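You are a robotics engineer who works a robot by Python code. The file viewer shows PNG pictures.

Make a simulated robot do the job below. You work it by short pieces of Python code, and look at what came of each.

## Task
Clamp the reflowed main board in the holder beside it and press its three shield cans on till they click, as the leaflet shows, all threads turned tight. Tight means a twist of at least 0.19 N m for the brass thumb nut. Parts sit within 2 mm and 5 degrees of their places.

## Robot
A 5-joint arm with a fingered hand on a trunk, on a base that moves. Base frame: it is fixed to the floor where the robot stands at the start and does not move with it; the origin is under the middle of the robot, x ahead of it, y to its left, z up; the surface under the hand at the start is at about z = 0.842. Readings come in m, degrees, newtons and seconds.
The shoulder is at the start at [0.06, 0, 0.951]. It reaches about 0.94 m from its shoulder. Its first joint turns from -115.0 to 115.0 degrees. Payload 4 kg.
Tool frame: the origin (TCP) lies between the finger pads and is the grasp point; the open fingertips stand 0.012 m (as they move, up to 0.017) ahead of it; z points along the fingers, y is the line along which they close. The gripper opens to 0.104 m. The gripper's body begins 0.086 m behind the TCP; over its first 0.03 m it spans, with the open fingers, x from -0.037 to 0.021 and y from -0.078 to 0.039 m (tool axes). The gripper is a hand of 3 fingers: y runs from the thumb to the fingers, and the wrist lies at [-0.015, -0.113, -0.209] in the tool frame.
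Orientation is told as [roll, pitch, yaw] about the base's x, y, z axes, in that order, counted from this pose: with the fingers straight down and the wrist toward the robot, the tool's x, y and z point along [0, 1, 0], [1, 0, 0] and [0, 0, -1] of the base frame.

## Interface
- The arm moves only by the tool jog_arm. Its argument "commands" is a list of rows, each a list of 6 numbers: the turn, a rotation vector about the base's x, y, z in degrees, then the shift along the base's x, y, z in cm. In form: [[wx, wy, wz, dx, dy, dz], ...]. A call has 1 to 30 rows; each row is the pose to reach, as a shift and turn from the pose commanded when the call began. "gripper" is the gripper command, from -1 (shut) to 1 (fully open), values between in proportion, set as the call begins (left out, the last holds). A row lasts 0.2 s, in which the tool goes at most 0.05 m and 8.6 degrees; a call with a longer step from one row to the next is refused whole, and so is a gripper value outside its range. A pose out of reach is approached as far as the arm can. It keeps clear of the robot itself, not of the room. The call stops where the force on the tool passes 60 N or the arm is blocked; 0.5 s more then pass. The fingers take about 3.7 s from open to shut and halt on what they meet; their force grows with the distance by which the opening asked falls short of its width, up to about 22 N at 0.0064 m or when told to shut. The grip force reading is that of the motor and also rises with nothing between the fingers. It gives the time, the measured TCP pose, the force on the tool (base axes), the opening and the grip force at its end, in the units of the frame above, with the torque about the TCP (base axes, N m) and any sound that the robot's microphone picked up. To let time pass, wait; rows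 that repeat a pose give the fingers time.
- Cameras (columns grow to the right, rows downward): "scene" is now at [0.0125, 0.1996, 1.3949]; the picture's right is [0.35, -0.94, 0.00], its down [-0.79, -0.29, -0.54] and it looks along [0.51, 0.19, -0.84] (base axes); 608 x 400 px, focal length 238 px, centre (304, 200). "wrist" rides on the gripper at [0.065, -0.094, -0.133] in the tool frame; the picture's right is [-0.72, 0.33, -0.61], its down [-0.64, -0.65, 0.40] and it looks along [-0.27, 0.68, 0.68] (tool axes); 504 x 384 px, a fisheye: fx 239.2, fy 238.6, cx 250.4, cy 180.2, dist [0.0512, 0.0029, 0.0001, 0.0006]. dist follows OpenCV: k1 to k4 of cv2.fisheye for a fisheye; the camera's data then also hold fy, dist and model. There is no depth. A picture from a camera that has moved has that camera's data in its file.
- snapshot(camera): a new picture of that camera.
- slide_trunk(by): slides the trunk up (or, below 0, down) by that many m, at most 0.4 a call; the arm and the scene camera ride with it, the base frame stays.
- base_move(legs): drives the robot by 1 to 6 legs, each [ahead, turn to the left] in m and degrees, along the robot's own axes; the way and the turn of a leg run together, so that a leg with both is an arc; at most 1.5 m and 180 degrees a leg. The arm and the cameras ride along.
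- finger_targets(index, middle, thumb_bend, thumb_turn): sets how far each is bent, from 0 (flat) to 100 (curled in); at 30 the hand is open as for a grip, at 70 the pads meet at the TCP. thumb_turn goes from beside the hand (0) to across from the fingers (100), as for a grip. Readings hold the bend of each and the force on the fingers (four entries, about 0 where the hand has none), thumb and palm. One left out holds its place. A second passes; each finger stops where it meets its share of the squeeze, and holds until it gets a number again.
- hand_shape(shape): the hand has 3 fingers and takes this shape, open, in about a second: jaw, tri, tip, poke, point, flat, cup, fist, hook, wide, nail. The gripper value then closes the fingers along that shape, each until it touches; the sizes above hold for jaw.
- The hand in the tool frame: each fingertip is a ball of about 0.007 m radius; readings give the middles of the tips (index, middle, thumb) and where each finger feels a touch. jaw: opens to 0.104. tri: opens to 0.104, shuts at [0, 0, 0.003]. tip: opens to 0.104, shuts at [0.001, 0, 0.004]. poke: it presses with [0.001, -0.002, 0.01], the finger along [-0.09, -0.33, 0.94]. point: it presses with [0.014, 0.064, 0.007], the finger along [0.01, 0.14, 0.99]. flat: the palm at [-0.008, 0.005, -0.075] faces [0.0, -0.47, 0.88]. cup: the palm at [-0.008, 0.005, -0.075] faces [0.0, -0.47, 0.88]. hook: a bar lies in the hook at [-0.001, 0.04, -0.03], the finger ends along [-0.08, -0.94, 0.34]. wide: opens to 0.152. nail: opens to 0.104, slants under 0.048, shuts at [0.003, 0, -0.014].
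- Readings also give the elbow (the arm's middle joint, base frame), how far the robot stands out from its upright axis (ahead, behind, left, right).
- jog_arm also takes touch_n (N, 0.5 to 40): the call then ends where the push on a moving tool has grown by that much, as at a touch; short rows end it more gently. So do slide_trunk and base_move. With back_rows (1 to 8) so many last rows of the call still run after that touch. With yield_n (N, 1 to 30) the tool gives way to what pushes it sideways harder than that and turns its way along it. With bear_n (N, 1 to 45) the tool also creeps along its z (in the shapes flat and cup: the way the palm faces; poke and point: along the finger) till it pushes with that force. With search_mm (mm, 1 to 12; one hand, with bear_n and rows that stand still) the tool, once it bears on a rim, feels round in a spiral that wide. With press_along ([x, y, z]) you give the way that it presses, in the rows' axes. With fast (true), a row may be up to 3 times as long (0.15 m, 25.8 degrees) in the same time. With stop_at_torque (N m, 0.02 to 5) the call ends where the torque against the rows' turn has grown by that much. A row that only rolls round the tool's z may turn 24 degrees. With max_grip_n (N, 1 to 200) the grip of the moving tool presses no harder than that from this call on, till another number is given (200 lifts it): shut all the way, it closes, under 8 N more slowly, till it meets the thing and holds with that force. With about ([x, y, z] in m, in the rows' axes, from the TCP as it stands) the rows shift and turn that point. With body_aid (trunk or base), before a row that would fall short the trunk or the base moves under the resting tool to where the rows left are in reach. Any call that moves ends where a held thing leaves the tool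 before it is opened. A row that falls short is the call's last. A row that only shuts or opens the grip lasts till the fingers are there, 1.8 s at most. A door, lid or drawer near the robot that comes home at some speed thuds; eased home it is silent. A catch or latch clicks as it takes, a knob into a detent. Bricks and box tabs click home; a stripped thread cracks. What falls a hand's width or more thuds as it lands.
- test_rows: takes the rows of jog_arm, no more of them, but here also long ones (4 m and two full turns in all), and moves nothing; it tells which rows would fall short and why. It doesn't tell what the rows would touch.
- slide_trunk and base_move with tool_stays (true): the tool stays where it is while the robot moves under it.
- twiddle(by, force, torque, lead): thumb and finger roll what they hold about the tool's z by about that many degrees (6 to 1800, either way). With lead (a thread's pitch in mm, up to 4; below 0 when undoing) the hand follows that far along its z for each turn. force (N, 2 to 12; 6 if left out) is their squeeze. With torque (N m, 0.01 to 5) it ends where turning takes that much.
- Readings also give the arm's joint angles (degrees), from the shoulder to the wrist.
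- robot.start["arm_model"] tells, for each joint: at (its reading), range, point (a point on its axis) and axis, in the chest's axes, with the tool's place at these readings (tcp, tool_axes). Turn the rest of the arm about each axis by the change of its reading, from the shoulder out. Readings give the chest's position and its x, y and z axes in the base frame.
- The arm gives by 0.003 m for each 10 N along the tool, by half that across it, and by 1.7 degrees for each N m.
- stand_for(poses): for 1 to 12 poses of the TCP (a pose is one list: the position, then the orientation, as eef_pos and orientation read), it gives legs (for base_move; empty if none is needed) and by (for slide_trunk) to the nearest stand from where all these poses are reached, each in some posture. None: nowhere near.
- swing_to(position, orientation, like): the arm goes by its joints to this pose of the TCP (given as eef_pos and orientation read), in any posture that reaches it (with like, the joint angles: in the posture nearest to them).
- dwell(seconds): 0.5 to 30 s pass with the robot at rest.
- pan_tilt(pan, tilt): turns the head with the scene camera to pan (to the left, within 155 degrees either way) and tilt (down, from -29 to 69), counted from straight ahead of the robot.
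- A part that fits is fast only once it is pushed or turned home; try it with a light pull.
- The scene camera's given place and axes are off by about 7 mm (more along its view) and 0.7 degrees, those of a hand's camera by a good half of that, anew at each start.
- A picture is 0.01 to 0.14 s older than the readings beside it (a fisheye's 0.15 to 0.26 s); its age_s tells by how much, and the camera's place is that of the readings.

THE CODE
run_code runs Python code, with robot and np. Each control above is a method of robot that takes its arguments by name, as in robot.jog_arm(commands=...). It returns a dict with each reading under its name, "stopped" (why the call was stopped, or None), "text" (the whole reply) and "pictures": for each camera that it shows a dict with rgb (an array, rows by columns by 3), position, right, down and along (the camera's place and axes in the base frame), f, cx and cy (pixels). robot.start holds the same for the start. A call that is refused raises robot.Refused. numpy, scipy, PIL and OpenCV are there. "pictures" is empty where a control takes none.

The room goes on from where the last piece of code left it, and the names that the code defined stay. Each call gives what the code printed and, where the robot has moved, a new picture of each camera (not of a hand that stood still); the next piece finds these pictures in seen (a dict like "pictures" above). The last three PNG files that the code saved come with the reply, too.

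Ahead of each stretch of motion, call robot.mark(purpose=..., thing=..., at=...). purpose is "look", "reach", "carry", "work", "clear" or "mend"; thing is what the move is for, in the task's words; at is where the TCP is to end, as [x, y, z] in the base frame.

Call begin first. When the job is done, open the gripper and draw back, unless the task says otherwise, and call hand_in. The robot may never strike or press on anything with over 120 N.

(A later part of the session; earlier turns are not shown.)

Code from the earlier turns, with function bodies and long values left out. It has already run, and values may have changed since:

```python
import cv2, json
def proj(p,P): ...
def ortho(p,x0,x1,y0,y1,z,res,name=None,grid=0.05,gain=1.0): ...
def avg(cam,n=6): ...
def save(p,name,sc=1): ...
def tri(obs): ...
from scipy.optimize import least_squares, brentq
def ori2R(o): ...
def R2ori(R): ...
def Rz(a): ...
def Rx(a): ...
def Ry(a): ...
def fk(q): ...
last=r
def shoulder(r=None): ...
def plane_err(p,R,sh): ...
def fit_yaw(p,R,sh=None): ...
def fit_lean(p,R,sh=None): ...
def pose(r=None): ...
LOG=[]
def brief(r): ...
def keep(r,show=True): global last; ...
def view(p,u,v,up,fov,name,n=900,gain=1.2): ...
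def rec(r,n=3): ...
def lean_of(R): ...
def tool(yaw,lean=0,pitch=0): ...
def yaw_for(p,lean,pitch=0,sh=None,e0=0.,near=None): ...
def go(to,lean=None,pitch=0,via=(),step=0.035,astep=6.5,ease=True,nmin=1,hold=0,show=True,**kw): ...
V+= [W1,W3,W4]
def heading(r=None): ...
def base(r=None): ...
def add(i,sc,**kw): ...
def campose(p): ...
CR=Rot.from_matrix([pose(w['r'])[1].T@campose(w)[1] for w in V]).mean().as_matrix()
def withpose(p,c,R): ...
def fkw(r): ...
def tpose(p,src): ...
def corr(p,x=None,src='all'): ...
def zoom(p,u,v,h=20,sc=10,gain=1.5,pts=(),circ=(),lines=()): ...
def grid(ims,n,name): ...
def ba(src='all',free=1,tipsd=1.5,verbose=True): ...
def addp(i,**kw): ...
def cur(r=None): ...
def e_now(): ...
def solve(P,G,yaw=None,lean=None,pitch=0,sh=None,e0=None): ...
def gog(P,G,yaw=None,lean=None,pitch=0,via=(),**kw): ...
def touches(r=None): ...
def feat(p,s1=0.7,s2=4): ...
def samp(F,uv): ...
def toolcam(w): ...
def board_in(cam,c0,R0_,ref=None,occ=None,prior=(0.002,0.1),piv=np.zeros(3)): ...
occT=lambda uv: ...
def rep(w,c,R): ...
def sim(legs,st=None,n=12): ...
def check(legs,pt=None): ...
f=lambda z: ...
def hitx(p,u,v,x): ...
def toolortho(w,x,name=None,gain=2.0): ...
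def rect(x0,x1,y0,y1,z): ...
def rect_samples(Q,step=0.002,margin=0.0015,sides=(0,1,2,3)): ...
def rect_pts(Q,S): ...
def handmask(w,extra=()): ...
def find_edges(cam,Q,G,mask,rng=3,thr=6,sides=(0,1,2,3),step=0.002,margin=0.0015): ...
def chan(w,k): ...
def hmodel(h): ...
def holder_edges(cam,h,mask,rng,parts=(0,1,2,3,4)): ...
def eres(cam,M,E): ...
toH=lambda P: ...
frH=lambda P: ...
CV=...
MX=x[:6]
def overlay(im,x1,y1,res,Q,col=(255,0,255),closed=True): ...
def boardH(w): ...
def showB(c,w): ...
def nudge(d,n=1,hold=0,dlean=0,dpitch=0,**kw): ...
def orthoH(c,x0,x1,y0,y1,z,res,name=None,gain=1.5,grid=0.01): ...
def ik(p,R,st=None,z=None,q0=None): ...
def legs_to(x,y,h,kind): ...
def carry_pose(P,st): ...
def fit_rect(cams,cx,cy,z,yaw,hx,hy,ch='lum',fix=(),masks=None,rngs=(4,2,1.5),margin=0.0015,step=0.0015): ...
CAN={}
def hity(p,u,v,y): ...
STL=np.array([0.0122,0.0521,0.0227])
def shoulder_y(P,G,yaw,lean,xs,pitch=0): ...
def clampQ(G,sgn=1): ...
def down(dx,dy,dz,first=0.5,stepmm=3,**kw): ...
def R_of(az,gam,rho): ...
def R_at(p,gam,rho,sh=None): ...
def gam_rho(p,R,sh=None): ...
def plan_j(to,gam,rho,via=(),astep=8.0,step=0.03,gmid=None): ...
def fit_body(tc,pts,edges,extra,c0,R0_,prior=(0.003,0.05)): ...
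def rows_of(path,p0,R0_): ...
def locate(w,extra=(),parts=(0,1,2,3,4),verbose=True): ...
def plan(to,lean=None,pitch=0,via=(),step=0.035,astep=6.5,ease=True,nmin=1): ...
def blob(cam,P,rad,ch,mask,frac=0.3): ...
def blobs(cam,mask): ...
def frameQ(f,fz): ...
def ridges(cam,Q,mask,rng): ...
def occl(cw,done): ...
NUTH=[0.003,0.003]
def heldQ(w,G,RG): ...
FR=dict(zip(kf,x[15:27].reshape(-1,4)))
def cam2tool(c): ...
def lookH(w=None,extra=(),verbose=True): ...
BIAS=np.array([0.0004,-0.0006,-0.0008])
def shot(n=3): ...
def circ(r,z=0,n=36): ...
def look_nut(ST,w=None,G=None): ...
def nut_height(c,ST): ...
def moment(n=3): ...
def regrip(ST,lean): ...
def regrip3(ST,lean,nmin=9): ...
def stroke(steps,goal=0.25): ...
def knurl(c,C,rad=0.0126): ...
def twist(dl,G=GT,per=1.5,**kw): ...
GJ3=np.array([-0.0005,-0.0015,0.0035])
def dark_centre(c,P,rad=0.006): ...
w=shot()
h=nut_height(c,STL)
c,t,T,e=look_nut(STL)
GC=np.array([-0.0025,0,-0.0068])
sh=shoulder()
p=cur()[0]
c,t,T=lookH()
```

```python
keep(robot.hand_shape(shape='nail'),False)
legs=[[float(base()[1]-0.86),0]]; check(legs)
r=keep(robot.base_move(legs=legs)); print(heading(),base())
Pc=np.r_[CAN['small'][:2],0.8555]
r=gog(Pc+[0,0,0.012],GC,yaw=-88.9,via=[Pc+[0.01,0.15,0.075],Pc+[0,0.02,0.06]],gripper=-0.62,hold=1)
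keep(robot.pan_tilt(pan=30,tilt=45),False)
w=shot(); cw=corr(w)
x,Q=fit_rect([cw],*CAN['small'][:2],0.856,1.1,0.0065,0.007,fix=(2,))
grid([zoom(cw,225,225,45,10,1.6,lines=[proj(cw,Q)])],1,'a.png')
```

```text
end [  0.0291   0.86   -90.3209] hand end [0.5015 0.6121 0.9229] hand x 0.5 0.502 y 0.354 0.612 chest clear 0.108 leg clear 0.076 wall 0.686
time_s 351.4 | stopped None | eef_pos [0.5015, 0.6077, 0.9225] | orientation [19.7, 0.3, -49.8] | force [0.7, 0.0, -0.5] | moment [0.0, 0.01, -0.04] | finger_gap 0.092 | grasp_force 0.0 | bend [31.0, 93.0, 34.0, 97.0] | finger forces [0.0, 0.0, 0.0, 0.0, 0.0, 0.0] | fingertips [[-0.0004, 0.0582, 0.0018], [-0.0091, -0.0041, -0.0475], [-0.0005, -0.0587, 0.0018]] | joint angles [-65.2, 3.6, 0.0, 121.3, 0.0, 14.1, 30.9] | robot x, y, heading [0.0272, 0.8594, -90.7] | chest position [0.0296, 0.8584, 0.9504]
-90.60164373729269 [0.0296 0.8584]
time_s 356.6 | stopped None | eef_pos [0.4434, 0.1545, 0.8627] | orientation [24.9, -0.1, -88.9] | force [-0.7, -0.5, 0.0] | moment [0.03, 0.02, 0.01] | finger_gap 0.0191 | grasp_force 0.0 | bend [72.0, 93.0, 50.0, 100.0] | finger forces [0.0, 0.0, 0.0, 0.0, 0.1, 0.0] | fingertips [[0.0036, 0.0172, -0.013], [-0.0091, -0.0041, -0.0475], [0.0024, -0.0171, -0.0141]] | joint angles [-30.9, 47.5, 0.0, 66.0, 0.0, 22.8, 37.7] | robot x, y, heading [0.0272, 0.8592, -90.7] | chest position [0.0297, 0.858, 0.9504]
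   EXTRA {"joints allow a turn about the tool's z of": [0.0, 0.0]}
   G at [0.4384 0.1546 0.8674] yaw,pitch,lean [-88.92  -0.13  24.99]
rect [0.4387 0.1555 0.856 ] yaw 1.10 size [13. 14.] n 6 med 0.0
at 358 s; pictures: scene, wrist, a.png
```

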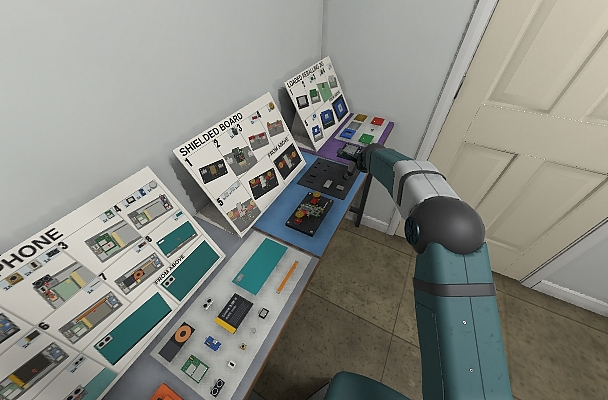

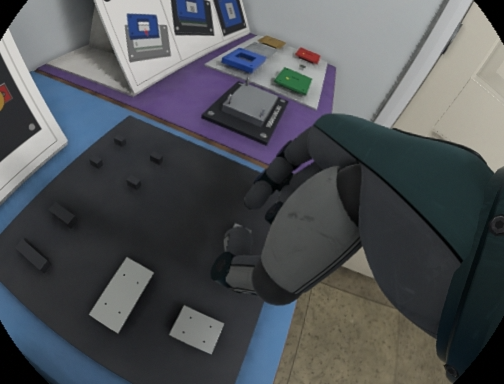

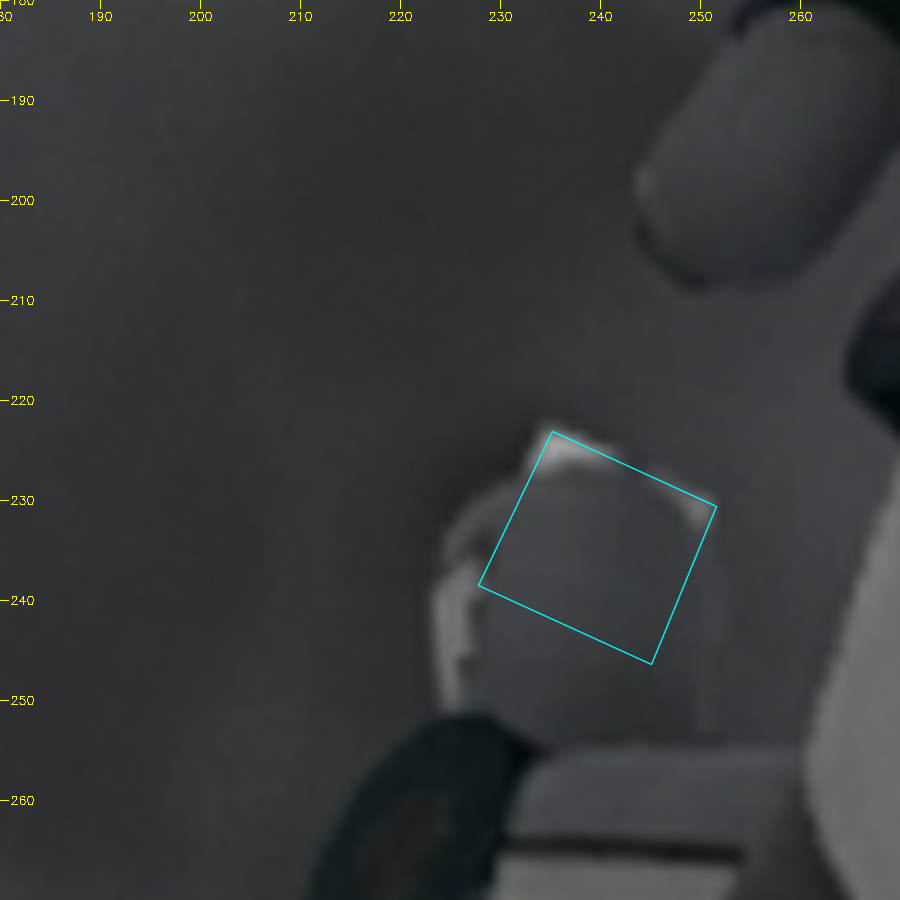

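```python
def canQ(x,z=None): return np.array([x[0],x[1],x[2] if z is None else z])+rect(-x[4],x[4],-x[5],x[5],0)@Rz(np.degrees(x[3])).T
mv=[i for i,w in enumerate(V) if w['r']['eef_pos'][1]<0.29 and i not in(1,2,10,11,27)]; print(mv)
kc=list(CAN); MAT=np.array([0.4985,0.180,0.845,np.radians(1.1),0.0945,0.0905])
x=np.r_[np.ravel([CAN[k][[0,1,4,5]] for k in kc]),0.856,np.radians(1.1),MAT[[0,1,2,4,5]],np.zeros(6*len(mv))]
def cans_of(x): return [np.array([x[4*j],x[4*j+1],x[12],x[13],x[4*j+2],x[4*j+3]]) for j in range(3)]+[np.array([x[14],x[15],x[16],x[13],x[17],x[18]])]
def far_sides(c,Q): return [i for i in range(4) if (c['position']-(Q[i]+Q[(i+1)%4])/2)@((Q[i]+Q[(i+1)%4])/2-Q.mean(0))<0]
def mat_edges(c,Qs,m,rng):
    o=[]
    for j,Q in enumerate(Qs):
        ismat=np.linalg.norm(Q[0]-Q[2])>0.1
        e=find_edges(c,Q,chan(c,'noblue'),m,rng*1.5,sides=far_sides(c,Q),step=0.008,margin=0.01) if ismat else find_edges(c,Q,chan(c,'lum'),m,rng,thr=12,step=0.002)
        if e: o.append((j,)+e)
    return o
ms=[handmask(V[i],[proj(toolcam(V[i]),np.vstack([rect(-0.03,0.03,-0.009,0.009,z) for z in(-.003,.006)]))] if V[i]['r']['grasp_force']>2 else []) for i in mv]
for rng in(4,2,1.5):
    cams=[corr(V[i],MX+x[19+6*a:25+6*a]) for a,i in enumerate(mv)]; Es=[mat_edges(c,[canQ(q) for q in cans_of(x)],m,rng) for c,m in zip(cams,ms)]; xp=x.copy()
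    def res(x):
        Qs=[canQ(q) for q in cans_of(x)]
        return np.concatenate([eres(corr(V[i],MX+x[19+6*a:25+6*a]),Qs,Es[a])*0.5 for a,i in enumerate(mv) if Es[a]]+[x[19:]/np.tile([.0008]*3+[.002]*3,len(mv))*0.3,(x[:19]-xp[:19])*10])
    so=least_squares(res,x,loss='soft_l1',f_scale=0.3,x_scale=1e-3,max_nfev=12); x=so.x
print(np.median(np.abs(so.fun)),len(so.fun)); 
for k,q in zip(kc+['mat'],cans_of(x)): print(k,q[:3],np.degrees(q[3]),q[4:]*2e3)
CAN=dict(zip(kc,cans_of(x)[:3])); MAT=cans_of(x)[3]; LEFT=list(kc)
def lookM(w=None,skip=()):
    w=w or shot(); m=handmask(w); d=np.zeros(6); Qs=[canQ(CAN[k]) for k in LEFT if k not in skip]+[canQ(MAT)]
    for rng in(4,2,1.5):
        Ee=mat_edges(corr(w,MX+d),Qs,m,rng)
        so=least_squares(lambda d:np.r_[eres(corr(w,MX+d),Qs,Ee)*0.5,d/np.array([.0008]*3+[.002]*3)*0.3],d,loss='soft_l1',f_scale=0.3,x_scale=1e-3); d=so.x
    c=corr(w,MX+d); t,T=cam2tool(c); print('   locate n',len(so.fun),'med',np.median(np.abs(so.fun)).round(3),'tcp shift',((t-tpose(w,'all')[0])*1e3).round(2)); return c,t,T
GC=np.array([0.0005,0,-0.0054])
c,t,T=lookM(V[-1]); print((t+T@GC-CAN['small'][:3])*1e3)
```

```text
[0, 7, 8, 9, 12, 25, 26, 28, 34, 35, 41, 42, 56, 64]
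0.04606554542206944 2009
big [0.4854 0.2285 0.8573] 1.1225624314815585 [20.1733 41.9891]
mid [0.4377 0.2256 0.8573] 1.1225624314815585 [25.5594 19.5389]
small [0.439  0.1559 0.8573] 1.1225624314815585 [13.1115 14.1419]
mat [0.5004 0.1769 0.8478] 1.1225624314815585 [189.2878 189.2119]
   locate n 174 med 0.04 tcp shift [ 0.09 -0.12  0.16]
[ 2.8364 -1.5328 10.9686]
at 358 s; pictures: none, as the robot has not moved
```

```python
for a,i in enumerate(mv):
    c=corr(V[i]); o=[]
    for j in range(3):
        e=[q for q in Es[a] if q[0]==j]
        if e and len({q for q,_ in e[0][1]})>=3:
            x0=CAN[kc[j]]; so=least_squares(lambda d:eres(c,{j:canQ(x0+np.r_[d,0,0,0,0],0.8548)},e),[0,0],x_scale=1e-3,loss='soft_l1'); o.append((so.x*1e3).round(1).tolist())
        else: o.append(None)
    print(i,np.round(lean_of(tpose(V[i],'all')[1])),c['position'],o)
xx=np.r_[x,MX,0,0]
def res(xx):
    x=xx[:-8]; mx=xx[-8:-2]; Qs=[canQ(q) for q in cans_of(x)]
    return np.concatenate([eres(corr(V[i],mx+x[19+6*a:25+6*a]),Qs,Es[a])*0.5 for a,i in enumerate(mv) if Es[a]]+[x[19:]/np.tile([.0006]*3+[.0012]*3,len(mv))*0.3,(mx-MX)/np.array([.003]*3+[.007]*3)*0.3,xx[-2:],np.full(9,(x[12]-0.8548)/0.0015*0.3)])
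so=least_squares(res,xx,loss='soft_l1',f_scale=0.5,x_scale=1e-3,max_nfev=15); print(MX[:3]*1e3,np.degrees(MX[3:])); print(so.x[-8:-5]*1e3,np.degrees(so.x[-5:-2])); XM=so.x
for k,q in zip(kc+['mat'],cans_of(so.x)): print(k,q[:3],np.degrees(q[3]),q[4:]*2e3)
print((so.x[19:-8].reshape(-1,6)*1e3).round(1)); print('mount change in tool',CR@(so.x[-8:-5]-MX[:3])*1e3)
```

```text
0 [24. -0. -0.] [0.4281 0.2369 1.0562] [[0.3, -0.3], [-0.1, -0.4], [-0.1, -1.3]]
7 [  5.   0. -26.] [0.4528 0.3791 0.9963] [[-0.6, -2.5], [-1.0, -2.4], None]
8 [  1.  -0. -27.] [0.4589 0.3349 0.9536] [[0.0, -2.3], [-0.8, -2.5], None]
9 [  1.   0. -28.] [0.4625 0.3209 0.9362] [[0.1, -1.0], [-0.7, -1.2], None]
12 [  0.   0. -28.] [0.3164 0.3988 0.9886] [[1.8, -1.1], None, None]
25 [ 1. -0.  0.] [0.442  0.1921 1.0422] [[0.4, -0.1], [-0.2, -0.2], [-0.2, -1.1]]
26 [ 1. -0. -0.] [0.4446 0.1889 0.99  ] [[1.0, 0.1], [0.3, -0.0], [0.2, -1.2]]
28 [ 1.  0. -0.] [0.4438 0.189  1.0082] [[0.4, 0.3], [-0.6, 0.2], [-0.7, -1.4]]
34 [ 1. -0. -6.] [0.4863 0.2048 1.0025] [[0.4, 0.5], None, None]
35 [ 1.  0. -6.] [0.4903 0.2042 0.9994] [[0.8, 0.8], None, None]
41 [-40.  -0.   0.] [0.4499 0.2606 1.0283] [[0.9, -0.4], [0.2, -0.3], None]
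42 [-40.  -0.   0.] [0.4501 0.2619 0.9883] [[0.7, -0.6], [-0.0, -0.7], None]
56 [-46.  -0.   0.] [0.4279 0.2047 1.022 ] [[1.1, 0.8], [0.4, 1.0], [0.6, 0.1]]
64 [-89.  -0.  25.] [0.4397 0.2413 1.0029] [[0.6, -0.0], [-0.2, -0.1], None]
[ 5.02    1.9371 10.7158] [-0.3448  0.1242 -0.1083]
[ 3.7683  2.8996 13.6133] [-0.2989  0.1089 -0.1242]
big [0.4861 0.2276 0.8549] 1.1658061509488138 [20.0845 41.7885]
mid [0.4386 0.2247 0.8549] 1.1658061509488138 [25.4422 19.4493]
small [0.44   0.1554 0.8549] 1.1658061509488138 [13.0522 14.0785]
mat [0.5011 0.1763 0.8454] 1.1658061509488138 [188.5137 188.4174]
[[ 0.4  0.5  0.2 -0.7 -0.5  0.2]
 [-0.1 -1.1 -0.2 -0.2  1.7 -1.5]
 [-0.2 -0.2  0.4  0.2 -0.5  0.1]
 [ 0.4  0.2  0.  -0.1 -0.1 -0.3]
 [ 0.6 -0.  -0.4  0.3  1.7  0.2]
 [-0.3 -0.3 -0.1 -0.3  0.3 -0.6]
 [-0.2 -0.  -0.4 -0.4 -0.6  0.5]
 [-0.6 -0.1  0.9 -0.1 -0.4  0.6]
 [-0.1  0.6 -0.2  0.5 -0.1 -0.3]
 [-0.9  1.6  0.4 -0.2 -0.6  0.1]
 [ 0.2  0.  -0.   0.2 -0.4 -0.5]
 [ 0.2 -0.3 -0.3  0.5 -0.5 -0.3]
 [ 0.3 -0.2  0.2 -0.2  0.7  0.7]
 [ 0.  -0.  -0.1  0.4 -0.1  0.8]]
mount change in tool [-0.4953  0.9443  3.1228]
at 358 s; pictures: none, as the robot has not moved
```

```python
c0,t0,T0=c,t,T
d=np.array([0.4393,0.1553])-(t+T@GC)[:2]; print(d)
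r=down(d[0]*1e3,d[1]*1e3,26,first=3,stepmm=2.5,touch_n=2); touches()
cT,tT,TT=lookM(); print(tT+TT@GC)
grid([zoom(cT,240,220,35,12,1.8,lines=[proj(cT,canQ(CAN['small']))])],1,'a.png')
```

```text
[-0.0026  0.0009]
time_s 360.9 | stopped stopped in row 11: the force on the tool changed by as much as was asked; the commanded pose now lies on the row's line, as far along as the tool got | eef_pos [0.4416, 0.1561, 0.84] | orientation [24.9, -0.2, -89.0] | force [0.2, -0.1, 0.7] | moment [0.01, -0.01, 0.02] | finger_gap 0.0191 | grasp_force 0.0 | bend [72.0, 93.0, 50.0, 100.0] | finger forces [0.4, 0.0, 0.1, 0.1, 0.5, 0.0] | fingertips [[0.0036, 0.0172, -0.013], [-0.0091, -0.0041, -0.0475], [0.002, -0.0185, -0.0151]] | joint angles [-30.8, 48.5, 0.0, 67.9, 0.0, 19.8, 37.6] | robot x, y, heading [0.0272, 0.8592, -90.7] | chest position [0.0296, 0.8581, 0.9503]
   EXTRA {'touch': [[-0.0026, 0.0199, -0.0084], None, [-0.0024, -0.0202, -0.0067]], "joints allow a turn about the tool's z of": [0.0, 0.0], 'stopped in row 11': "the force on the tool changed by as much as was asked; the commanded pose now lies on the row's line, as far along as the tool got"}
   touch world [0.4359 0.1362 0.8464] rel. to tip (world axes, mm) [-3.6324 -2.787  -6.777 ]
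   touch world [0.4361 0.1763 0.8448] rel. to tip (world axes, mm) [-0.4781  1.6626 -9.4772]
   locate n 176 med 0.049 tcp shift [-0.47 -0.72  0.45]
[0.4392 0.1555 0.8454]
at 361 s; pictures: scene, wrist, a.png
```

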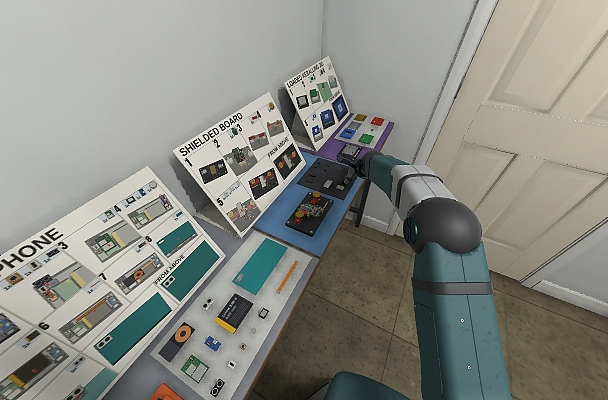

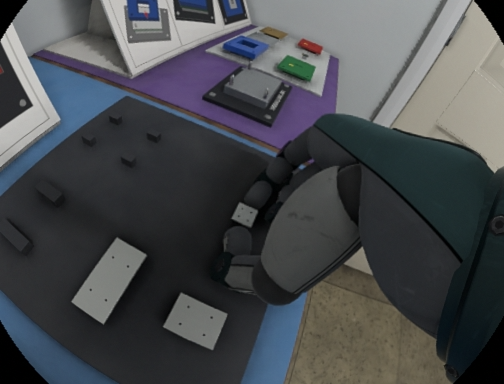

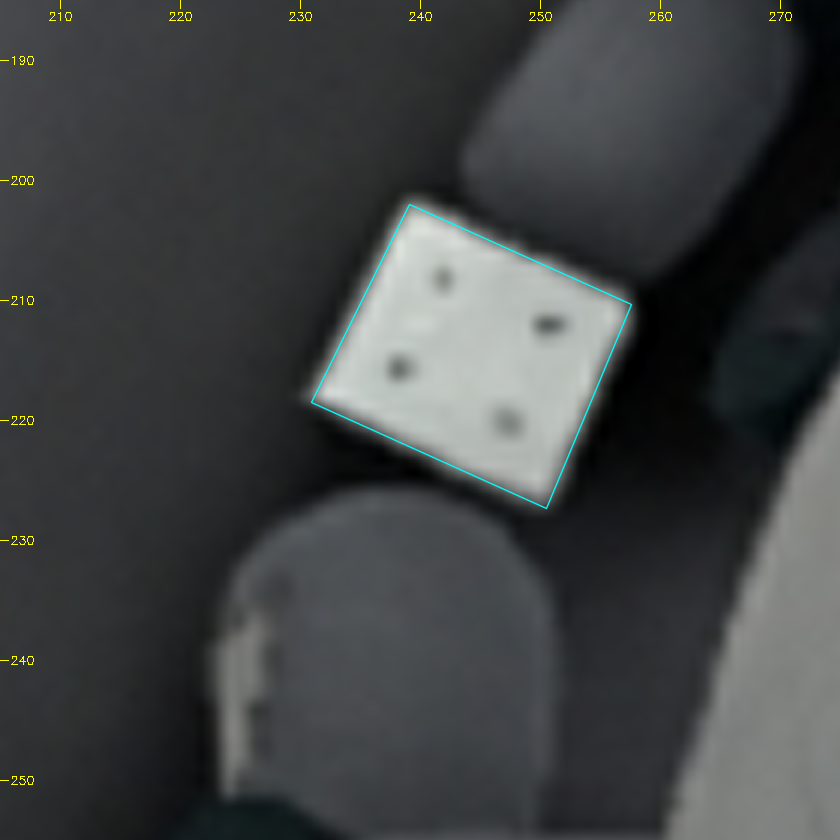

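```python
ZT=(tT+TT@GC)[2]
def to_height(goal,xy,skip=(),tol=0.45):
    for k in range(3):
        c,t,T=lookM(skip=skip); g=t+T@GC; e=(g-np.r_[xy,ZT+goal])*1e3; print('   off',e)
        if abs(e[2])<tol and abs(e[0])<1.2 and abs(e[1])<1.5 or k==2: return c,t,T
        nudge(-e*[0.8,0.8,1],hold=1,show=False)
r=nudge([0,0,7.3],n=2,hold=1,show=False)
c,t,T=to_height(0.007,[0.4392,0.1555])
r=keep(robot.jog_arm(commands=[[0]*6]*2,gripper=-1,max_grip_n=5)); touches()
Wg=shot(); grid([zoom(Wg,240,220,35,12,1.8,lines=[proj(c,canQ(CAN['small']))])],1,'a.png')
```

```text
locate n 182 med 0.05 tcp shift [-0.72 -0.85 -1.1 ]
   off [ 0.0226  0.0326 -1.128 ]
   locate n 181 med 0.048 tcp shift [-0.04 -0.1  -0.22]
   off [0.1832 0.0166 0.1436]
time_s 364.1 | stopped None | eef_pos [0.4406, 0.1554, 0.8478] | orientation [24.9, -0.2, -89.0] | force [0.2, 0.6, 0.2] | moment [0.04, -0.01, -0.01] | finger_gap 0.0 | grasp_force 3.8 | bend [77.0, 95.0, 50.0, 100.0] | finger forces [0.0, 0.0, 0.1, 0.1, 0.0, 0.1] | fingertips [[0.0043, 0.0022, -0.0131], [-0.0084, -0.0036, -0.051], [0.0023, -0.0104, -0.0163]] | joint angles [-30.8, 48.0, 0.0, 67.5, 0.0, 20.7, 37.6] | robot x, y, heading [0.0272, 0.8592, -90.7] | chest position [0.0296, 0.8581, 0.9504]
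   EXTRA {'mean force': [-0.03, 0.03, 0.04], "joints allow a turn about the tool's z of": [0.0, 0.0]}
at 364 s; pictures: scene, wrist, a.png
```

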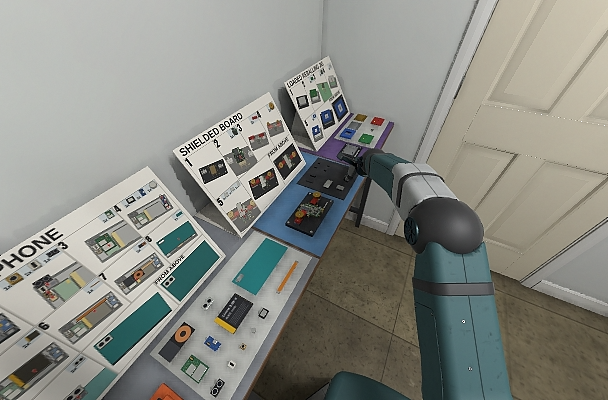

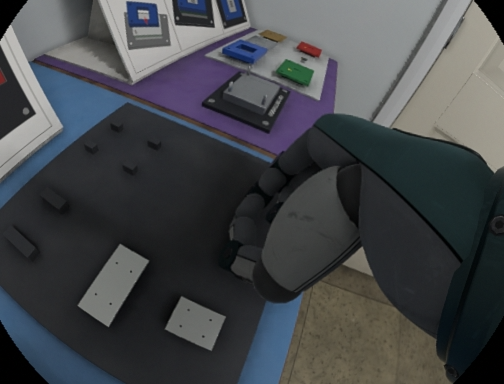

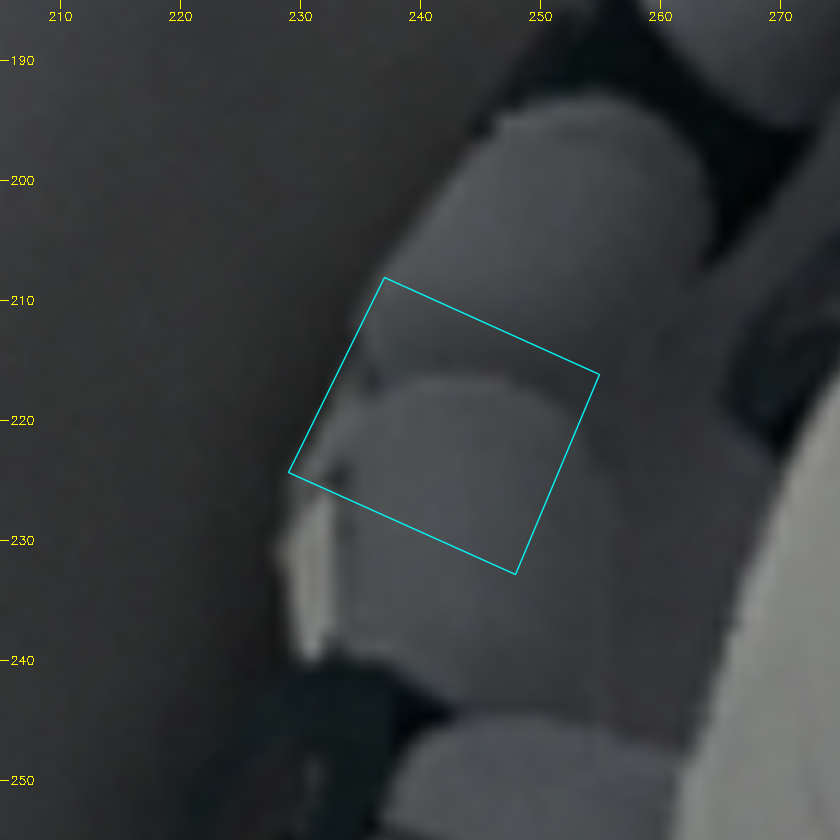

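```python
import inspect
s=avg('scene',6); w=avg('wrist',4)
from PIL import Image
Image.fromarray(np.clip(s['rgb'],0,255).astype(np.uint8)).resize((1216,800),Image.BICUBIC).save('s.png')
Image.fromarray(np.clip(w['rgb'],0,255).astype(np.uint8)).resize((1260,960),Image.BICUBIC).save('w.png')
print(last['text'])
```

```text
time_s: 364.1
eef_pos: [0.4406, 0.1554, 0.8478]
orientation: [24.9, -0.2, -89.0]
force: [0.2, 0.6, 0.2]
mean force: [-0.03, 0.03, 0.04]
moment: [0.04, -0.01, -0.01]
finger_gap: 0.0
grasp_force: 3.8
shape: nail
bend: [77.0, 95.0, 50.0, 100.0]
finger forces: [0.0, 0.0, 0.1, 0.1, 0.0, 0.1]
fingertips: [[0.0043, 0.0022, -0.0131], [-0.0084, -0.0036, -0.051], [0.0023, -0.0104, -0.0163]]
joint angles: [-30.8, 48.0, 0.0, 67.5, 0.0, 20.7, 37.6]
elbow: [0.1687, 0.5616, 1.1534]
joints allow a turn about the tool's z of: [0.0, 0.0]
trunk travel left (down, up): [-0.464, 0.526]
robot x, y, heading: [0.0272, 0.8592, -90.7]
stands out: [0.746, 0.286, 0.431, 0.326]
chest position: [0.0296, 0.8581, 0.9504]
chest axes: [[-0.0102, -0.9999, 0.0], [0.9999, -0.0102, -0.0002], [0.0002, 0.0, 1.0]]
head pan, tilt: [30.1, 45.1]
at 364 s; pictures: s.png, w.png
```

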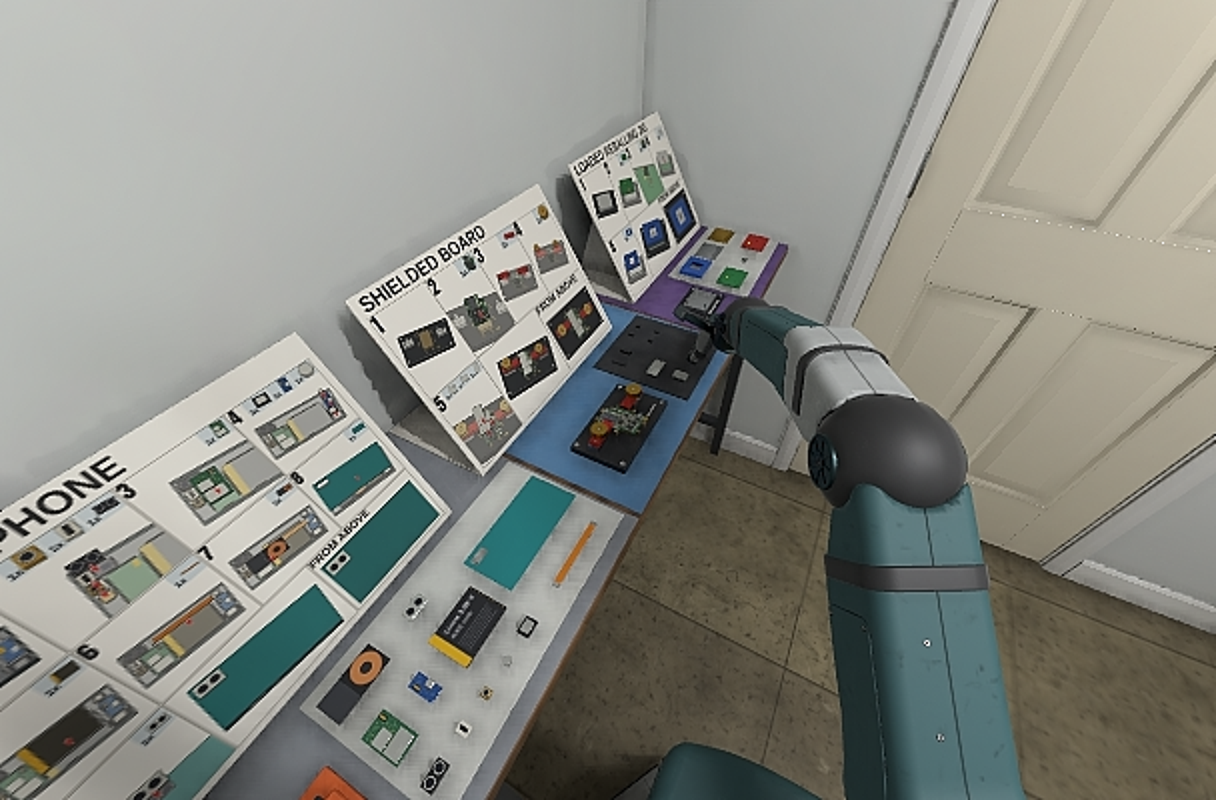

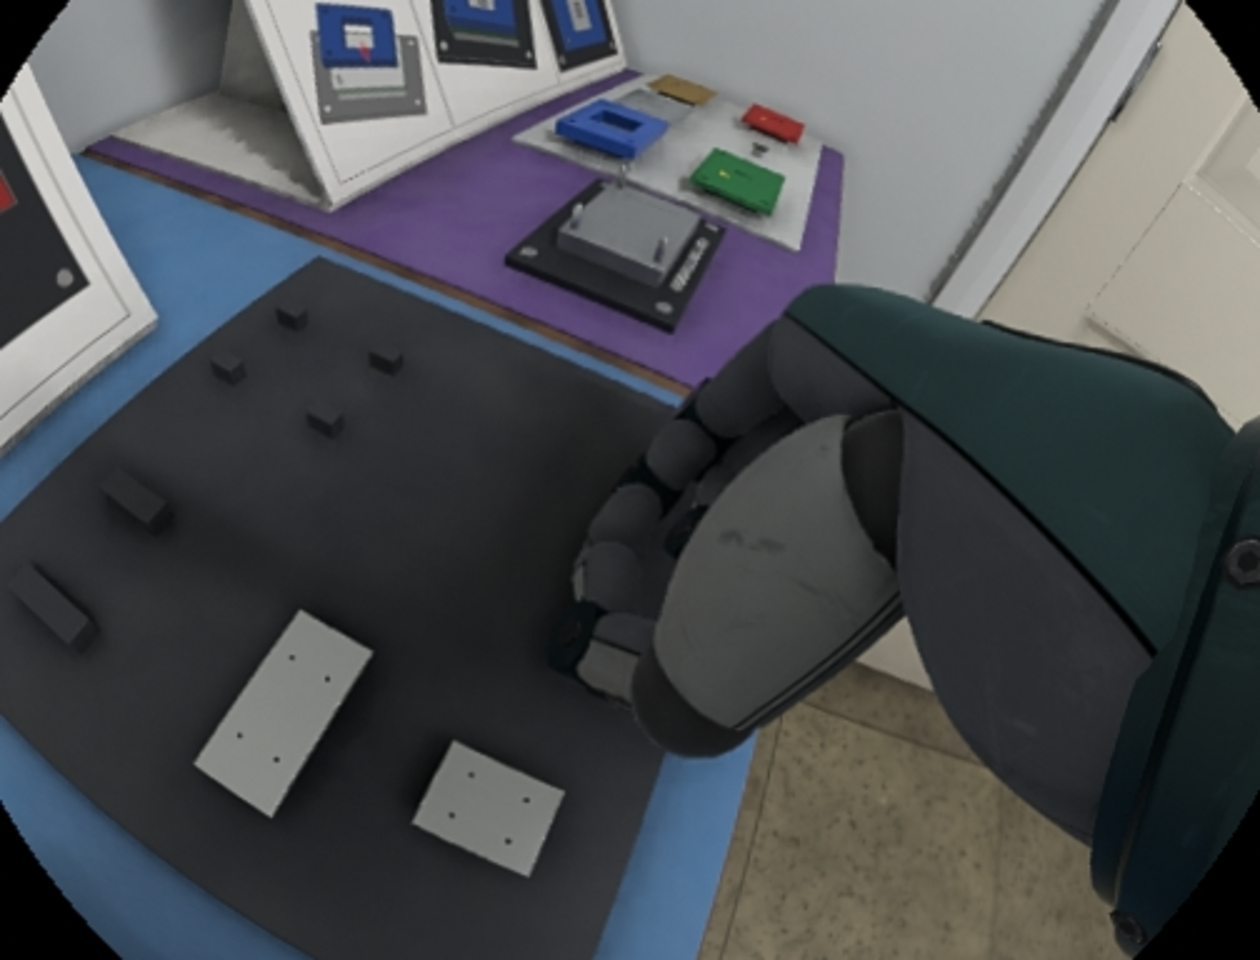

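```python
ims=[]
for ww in V[-3:]:
    c=corr(ww)
    u,v=proj(c,np.array([0.4392,0.1555,0.8573]))
    ims.append(zoom(ww,235,255,40,6,2.2,lines=[proj(c,np.array(canQ(CAN['small'])))]))
    print(ww['r']['eef_pos'],ww['r']['fingertips'],ww['r']['finger_gap'])
ims.append(zoom(s,347,178,20,12,1.8))
grid(ims,2,'g.png')
for r in LOG[-3:]: print(r['text'][:700]); print('--')
```

```text
[0.442, 0.1579, 0.8482] [[0.0018, 0.0181, -0.0133], [-0.0091, -0.0041, -0.0475], [0.0021, -0.0176, -0.0149]] 0.0202
[0.4407, 0.1553, 0.8478] [[0.0018, 0.0181, -0.0133], [-0.0091, -0.0041, -0.0475], [0.0021, -0.0176, -0.0149]] 0.0201
[0.4406, 0.1554, 0.8478] [[0.0043, 0.0022, -0.0131], [-0.0084, -0.0036, -0.051], [0.0023, -0.0104, -0.0163]] 0.0
time_s: 361.6
eef_pos: [0.442, 0.1579, 0.8482]
orientation: [24.9, -0.2, -89.0]
force: [0.4, -0.7, 0.8]
moment: [0.02, 0.0, -0.01]
finger_gap: 0.0202
grasp_force: 0.1
shape: nail
bend: [72.0, 93.0, 50.0, 100.0]
finger forces: [0.1, 0.0, 0.1, 0.0, 0.1, 0.0]
fingertips: [[0.0018, 0.0181, -0.0133], [-0.0091, -0.0041, -0.0475], [0.0021, -0.0176, -0.0149]]
joint angles: [-30.8, 48.0, 0.0, 67.6, 0.0, 20.6, 37.6]
elbow: [0.1687, 0.5616, 1.1534]
joints allow a turn about the tool's z of: [0.0, 0.0]
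trunk travel left (down, up): [-0.464, 0.526]
robot x, y, heading: [0.0272, 0.8592, -90.7]
stands out: [0.758, 0.286, 0.43, 0.326]
chest position: [0.0296, 0.858, 0.9504]
chest axes: [[-0.0102, -0.9999, 0
--
time_s: 362.0
eef_pos: [0.4407, 0.1553, 0.8478]
orientation: [24.9, -0.2, -89.0]
force: [0.3, -0.4, -0.1]
moment: [0.06, -0.02, 0.0]
finger_gap: 0.0201
grasp_force: 0.1
shape: nail
bend: [72.0, 93.0, 50.0, 100.0]
finger forces: [0.0, 0.0, 0.0, 0.0, 0.1, 0.0]
fingertips: [[0.0018, 0.0181, -0.0133], [-0.0091, -0.0041, -0.0475], [0.0021, -0.0176, -0.0149]]
joint angles: [-30.8, 48.0, 0.0, 67.5, 0.0, 20.7, 37.6]
elbow: [0.1687, 0.5616, 1.1534]
joints allow a turn about the tool's z of: [0.0, 0.0]
trunk travel left (down, up): [-0.464, 0.526]
robot x, y, heading: [0.0272, 0.8592, -90.7]
stands out: [0.758, 0.286, 0.431, 0.326]
chest position: [0.0296, 0.858, 0.9504]
chest axes: [[-0.0102, -0.9999
--
time_s: 364.1
eef_pos: [0.4406, 0.1554, 0.8478]
orientation: [24.9, -0.2, -89.0]
force: [0.2, 0.6, 0.2]
mean force: [-0.03, 0.03, 0.04]
moment: [0.04, -0.01, -0.01]
finger_gap: 0.0
grasp_force: 3.8
shape: nail
bend: [77.0, 95.0, 50.0, 100.0]
finger forces: [0.0, 0.0, 0.1, 0.1, 0.0, 0.1]
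fingertips: [[0.0043, 0.0022, -0.0131], [-0.0084, -0.0036, -0.051], [0.0023, -0.0104, -0.0163]]
joint angles: [-30.8, 48.0, 0.0, 67.5, 0.0, 20.7, 37.6]
elbow: [0.1687, 0.5616, 1.1534]
joints allow a turn about the tool's z of: [0.0, 0.0]
trunk travel left (down, up): [-0.464, 0.526]
robot x, y, heading: [0.0272, 0.8592, -90.7]
stands out: [0.746, 0.286, 0.431, 0.326]
chest position: [0.0296, 0.8581, 0.9504]
c
--
at 364 s; pictures: g.png
```

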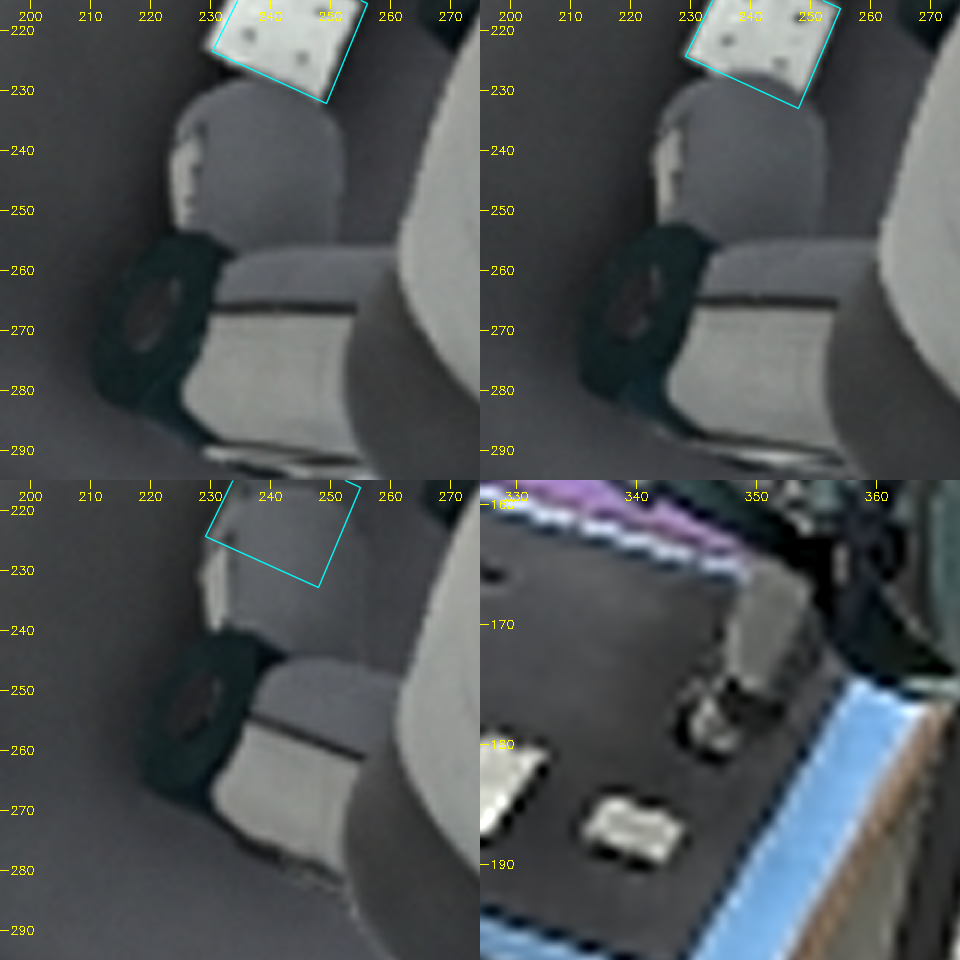

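```python
ims=[]
for ww in (V[-2],w):
    c=corr(ww) if 'r' in ww else None
    ims.append(zoom(ww,250,212,40,8,2.4))
grid(ims,2,'g.png')
```

```text
at 364 s; pictures: g.png
```

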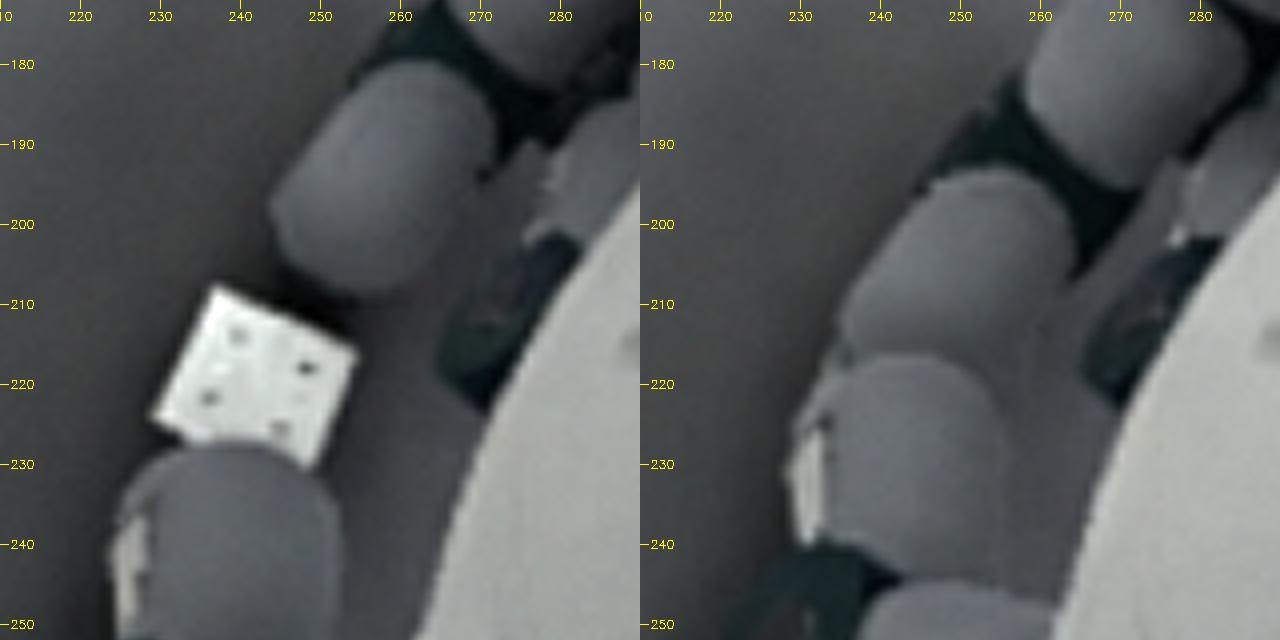

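```python
sc_=s; s=robot.start
brief(last)
c=corr(V[-1])
im=np.ascontiguousarray(np.clip(w['rgb']*2,0,255).astype(np.uint8)); im=cv2.resize(im,None,fx=3,fy=3,interpolation=cv2.INTER_CUBIC)
for d,col in (((0,0,0),(255,0,0)),((0,0,0.025),(0,255,0)),((-0.025,0,0.015),(0,255,255)),((-0.02,0.02,0.012),(255,255,0)),((0,0.03,0.012),(255,0,255))):
    Q=np.array([[0.4392+a*0.0066,0.168+b*0.007,0.849] for a,b in((-1,-1),(-1,1),(1,1),(1,-1))])-d
    cv2.polylines(im,[(proj(c,Q)*3).astype(np.int32)],True,col,1)
Image.fromarray(im).save('g.png')
```

```text
time_s 364.1 | stopped None | eef_pos [0.4406, 0.1554, 0.8478] | orientation [24.9, -0.2, -89.0] | force [0.2, 0.6, 0.2] | moment [0.04, -0.01, -0.01] | finger_gap 0.0 | grasp_force 3.8 | bend [77.0, 95.0, 50.0, 100.0] | finger forces [0.0, 0.0, 0.1, 0.1, 0.0, 0.1] | fingertips [[0.0043, 0.0022, -0.0131], [-0.0084, -0.0036, -0.051], [0.0023, -0.0104, -0.0163]] | joint angles [-30.8, 48.0, 0.0, 67.5, 0.0, 20.7, 37.6] | robot x, y, heading [0.0272, 0.8592, -90.7] | chest position [0.0296, 0.8581, 0.9504]
   EXTRA {'mean force': [-0.03, 0.03, 0.04], "joints allow a turn about the tool's z of": [0.0, 0.0]}
at 364 s; pictures: g.png
```

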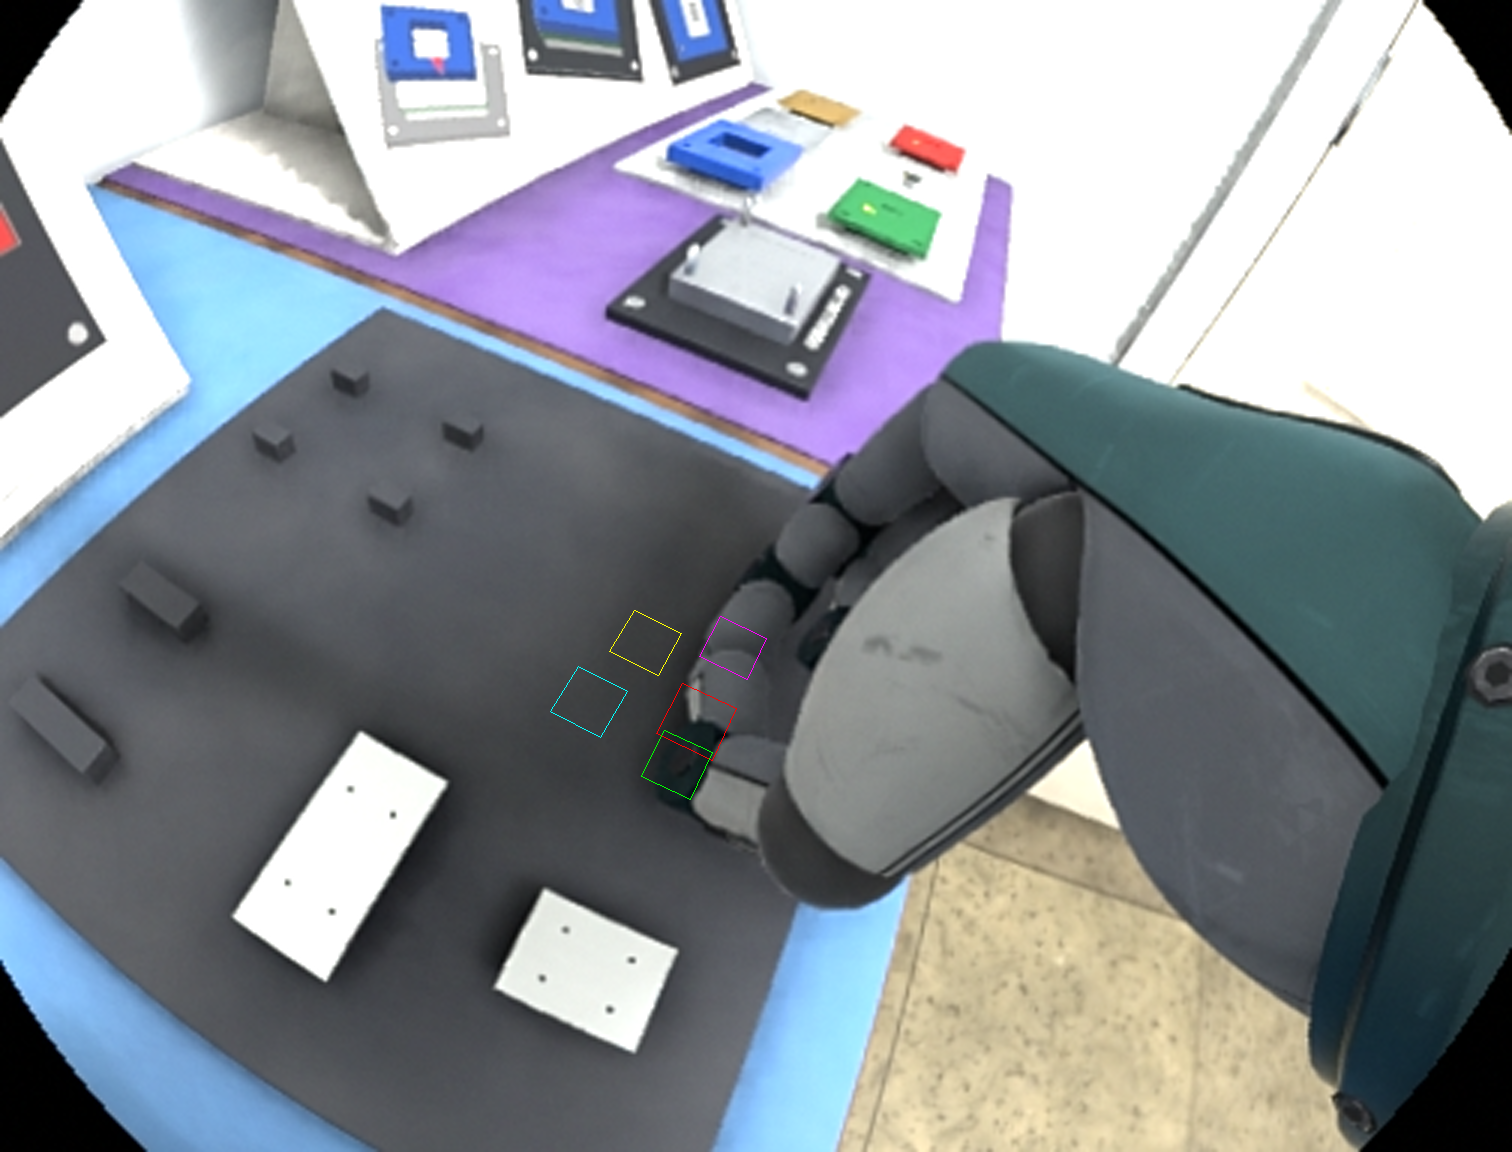

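```python
p,R=cur(); to=p+[-0.025,0,0.015]
robot.mark(purpose='mend',thing='small shield can',at=[float(x) for x in to])
go(to,via=[p+[0,0,0.018]],nmin=5,hold=1)
c,t,T=lookM(skip=('small',)); ww=V[-1]
u,v=proj(c,np.array([0.4392,0.162,0.852]))
Image.fromarray(zoom(ww,u,v,50,9,2.0,lines=[proj(c,np.array(canQ(CAN['small'])))])).save('g.png')
```

```text
time_s 365.6 | stopped None | eef_pos [0.4165, 0.155, 0.864] | orientation [24.9, 0.0, -90.6] | force [0.9, -0.5, 0.2] | moment [-0.04, -0.01, 0.03] | finger_gap 0.0 | grasp_force 3.3 | bend [77.0, 97.0, 50.0, 100.0] | finger forces [0.0, 0.1, 0.1, 0.0, 0.0, 0.1] | fingertips [[0.0042, 0.0023, -0.0139], [-0.0082, -0.0031, -0.0541], [0.0022, -0.0088, -0.0163]] | joint angles [-29.1, 44.5, 0.0, 71.2, 0.0, 20.8, 37.6] | robot x, y, heading [0.0272, 0.8592, -90.7] | chest position [0.0296, 0.858, 0.9504]
   EXTRA {"joints allow a turn about the tool's z of": [0.0, 0.0]}
   locate n 176 med 0.031 tcp shift [ 1.   -0.06 -0.15]
at 366 s; pictures: scene, wrist, g.png
```

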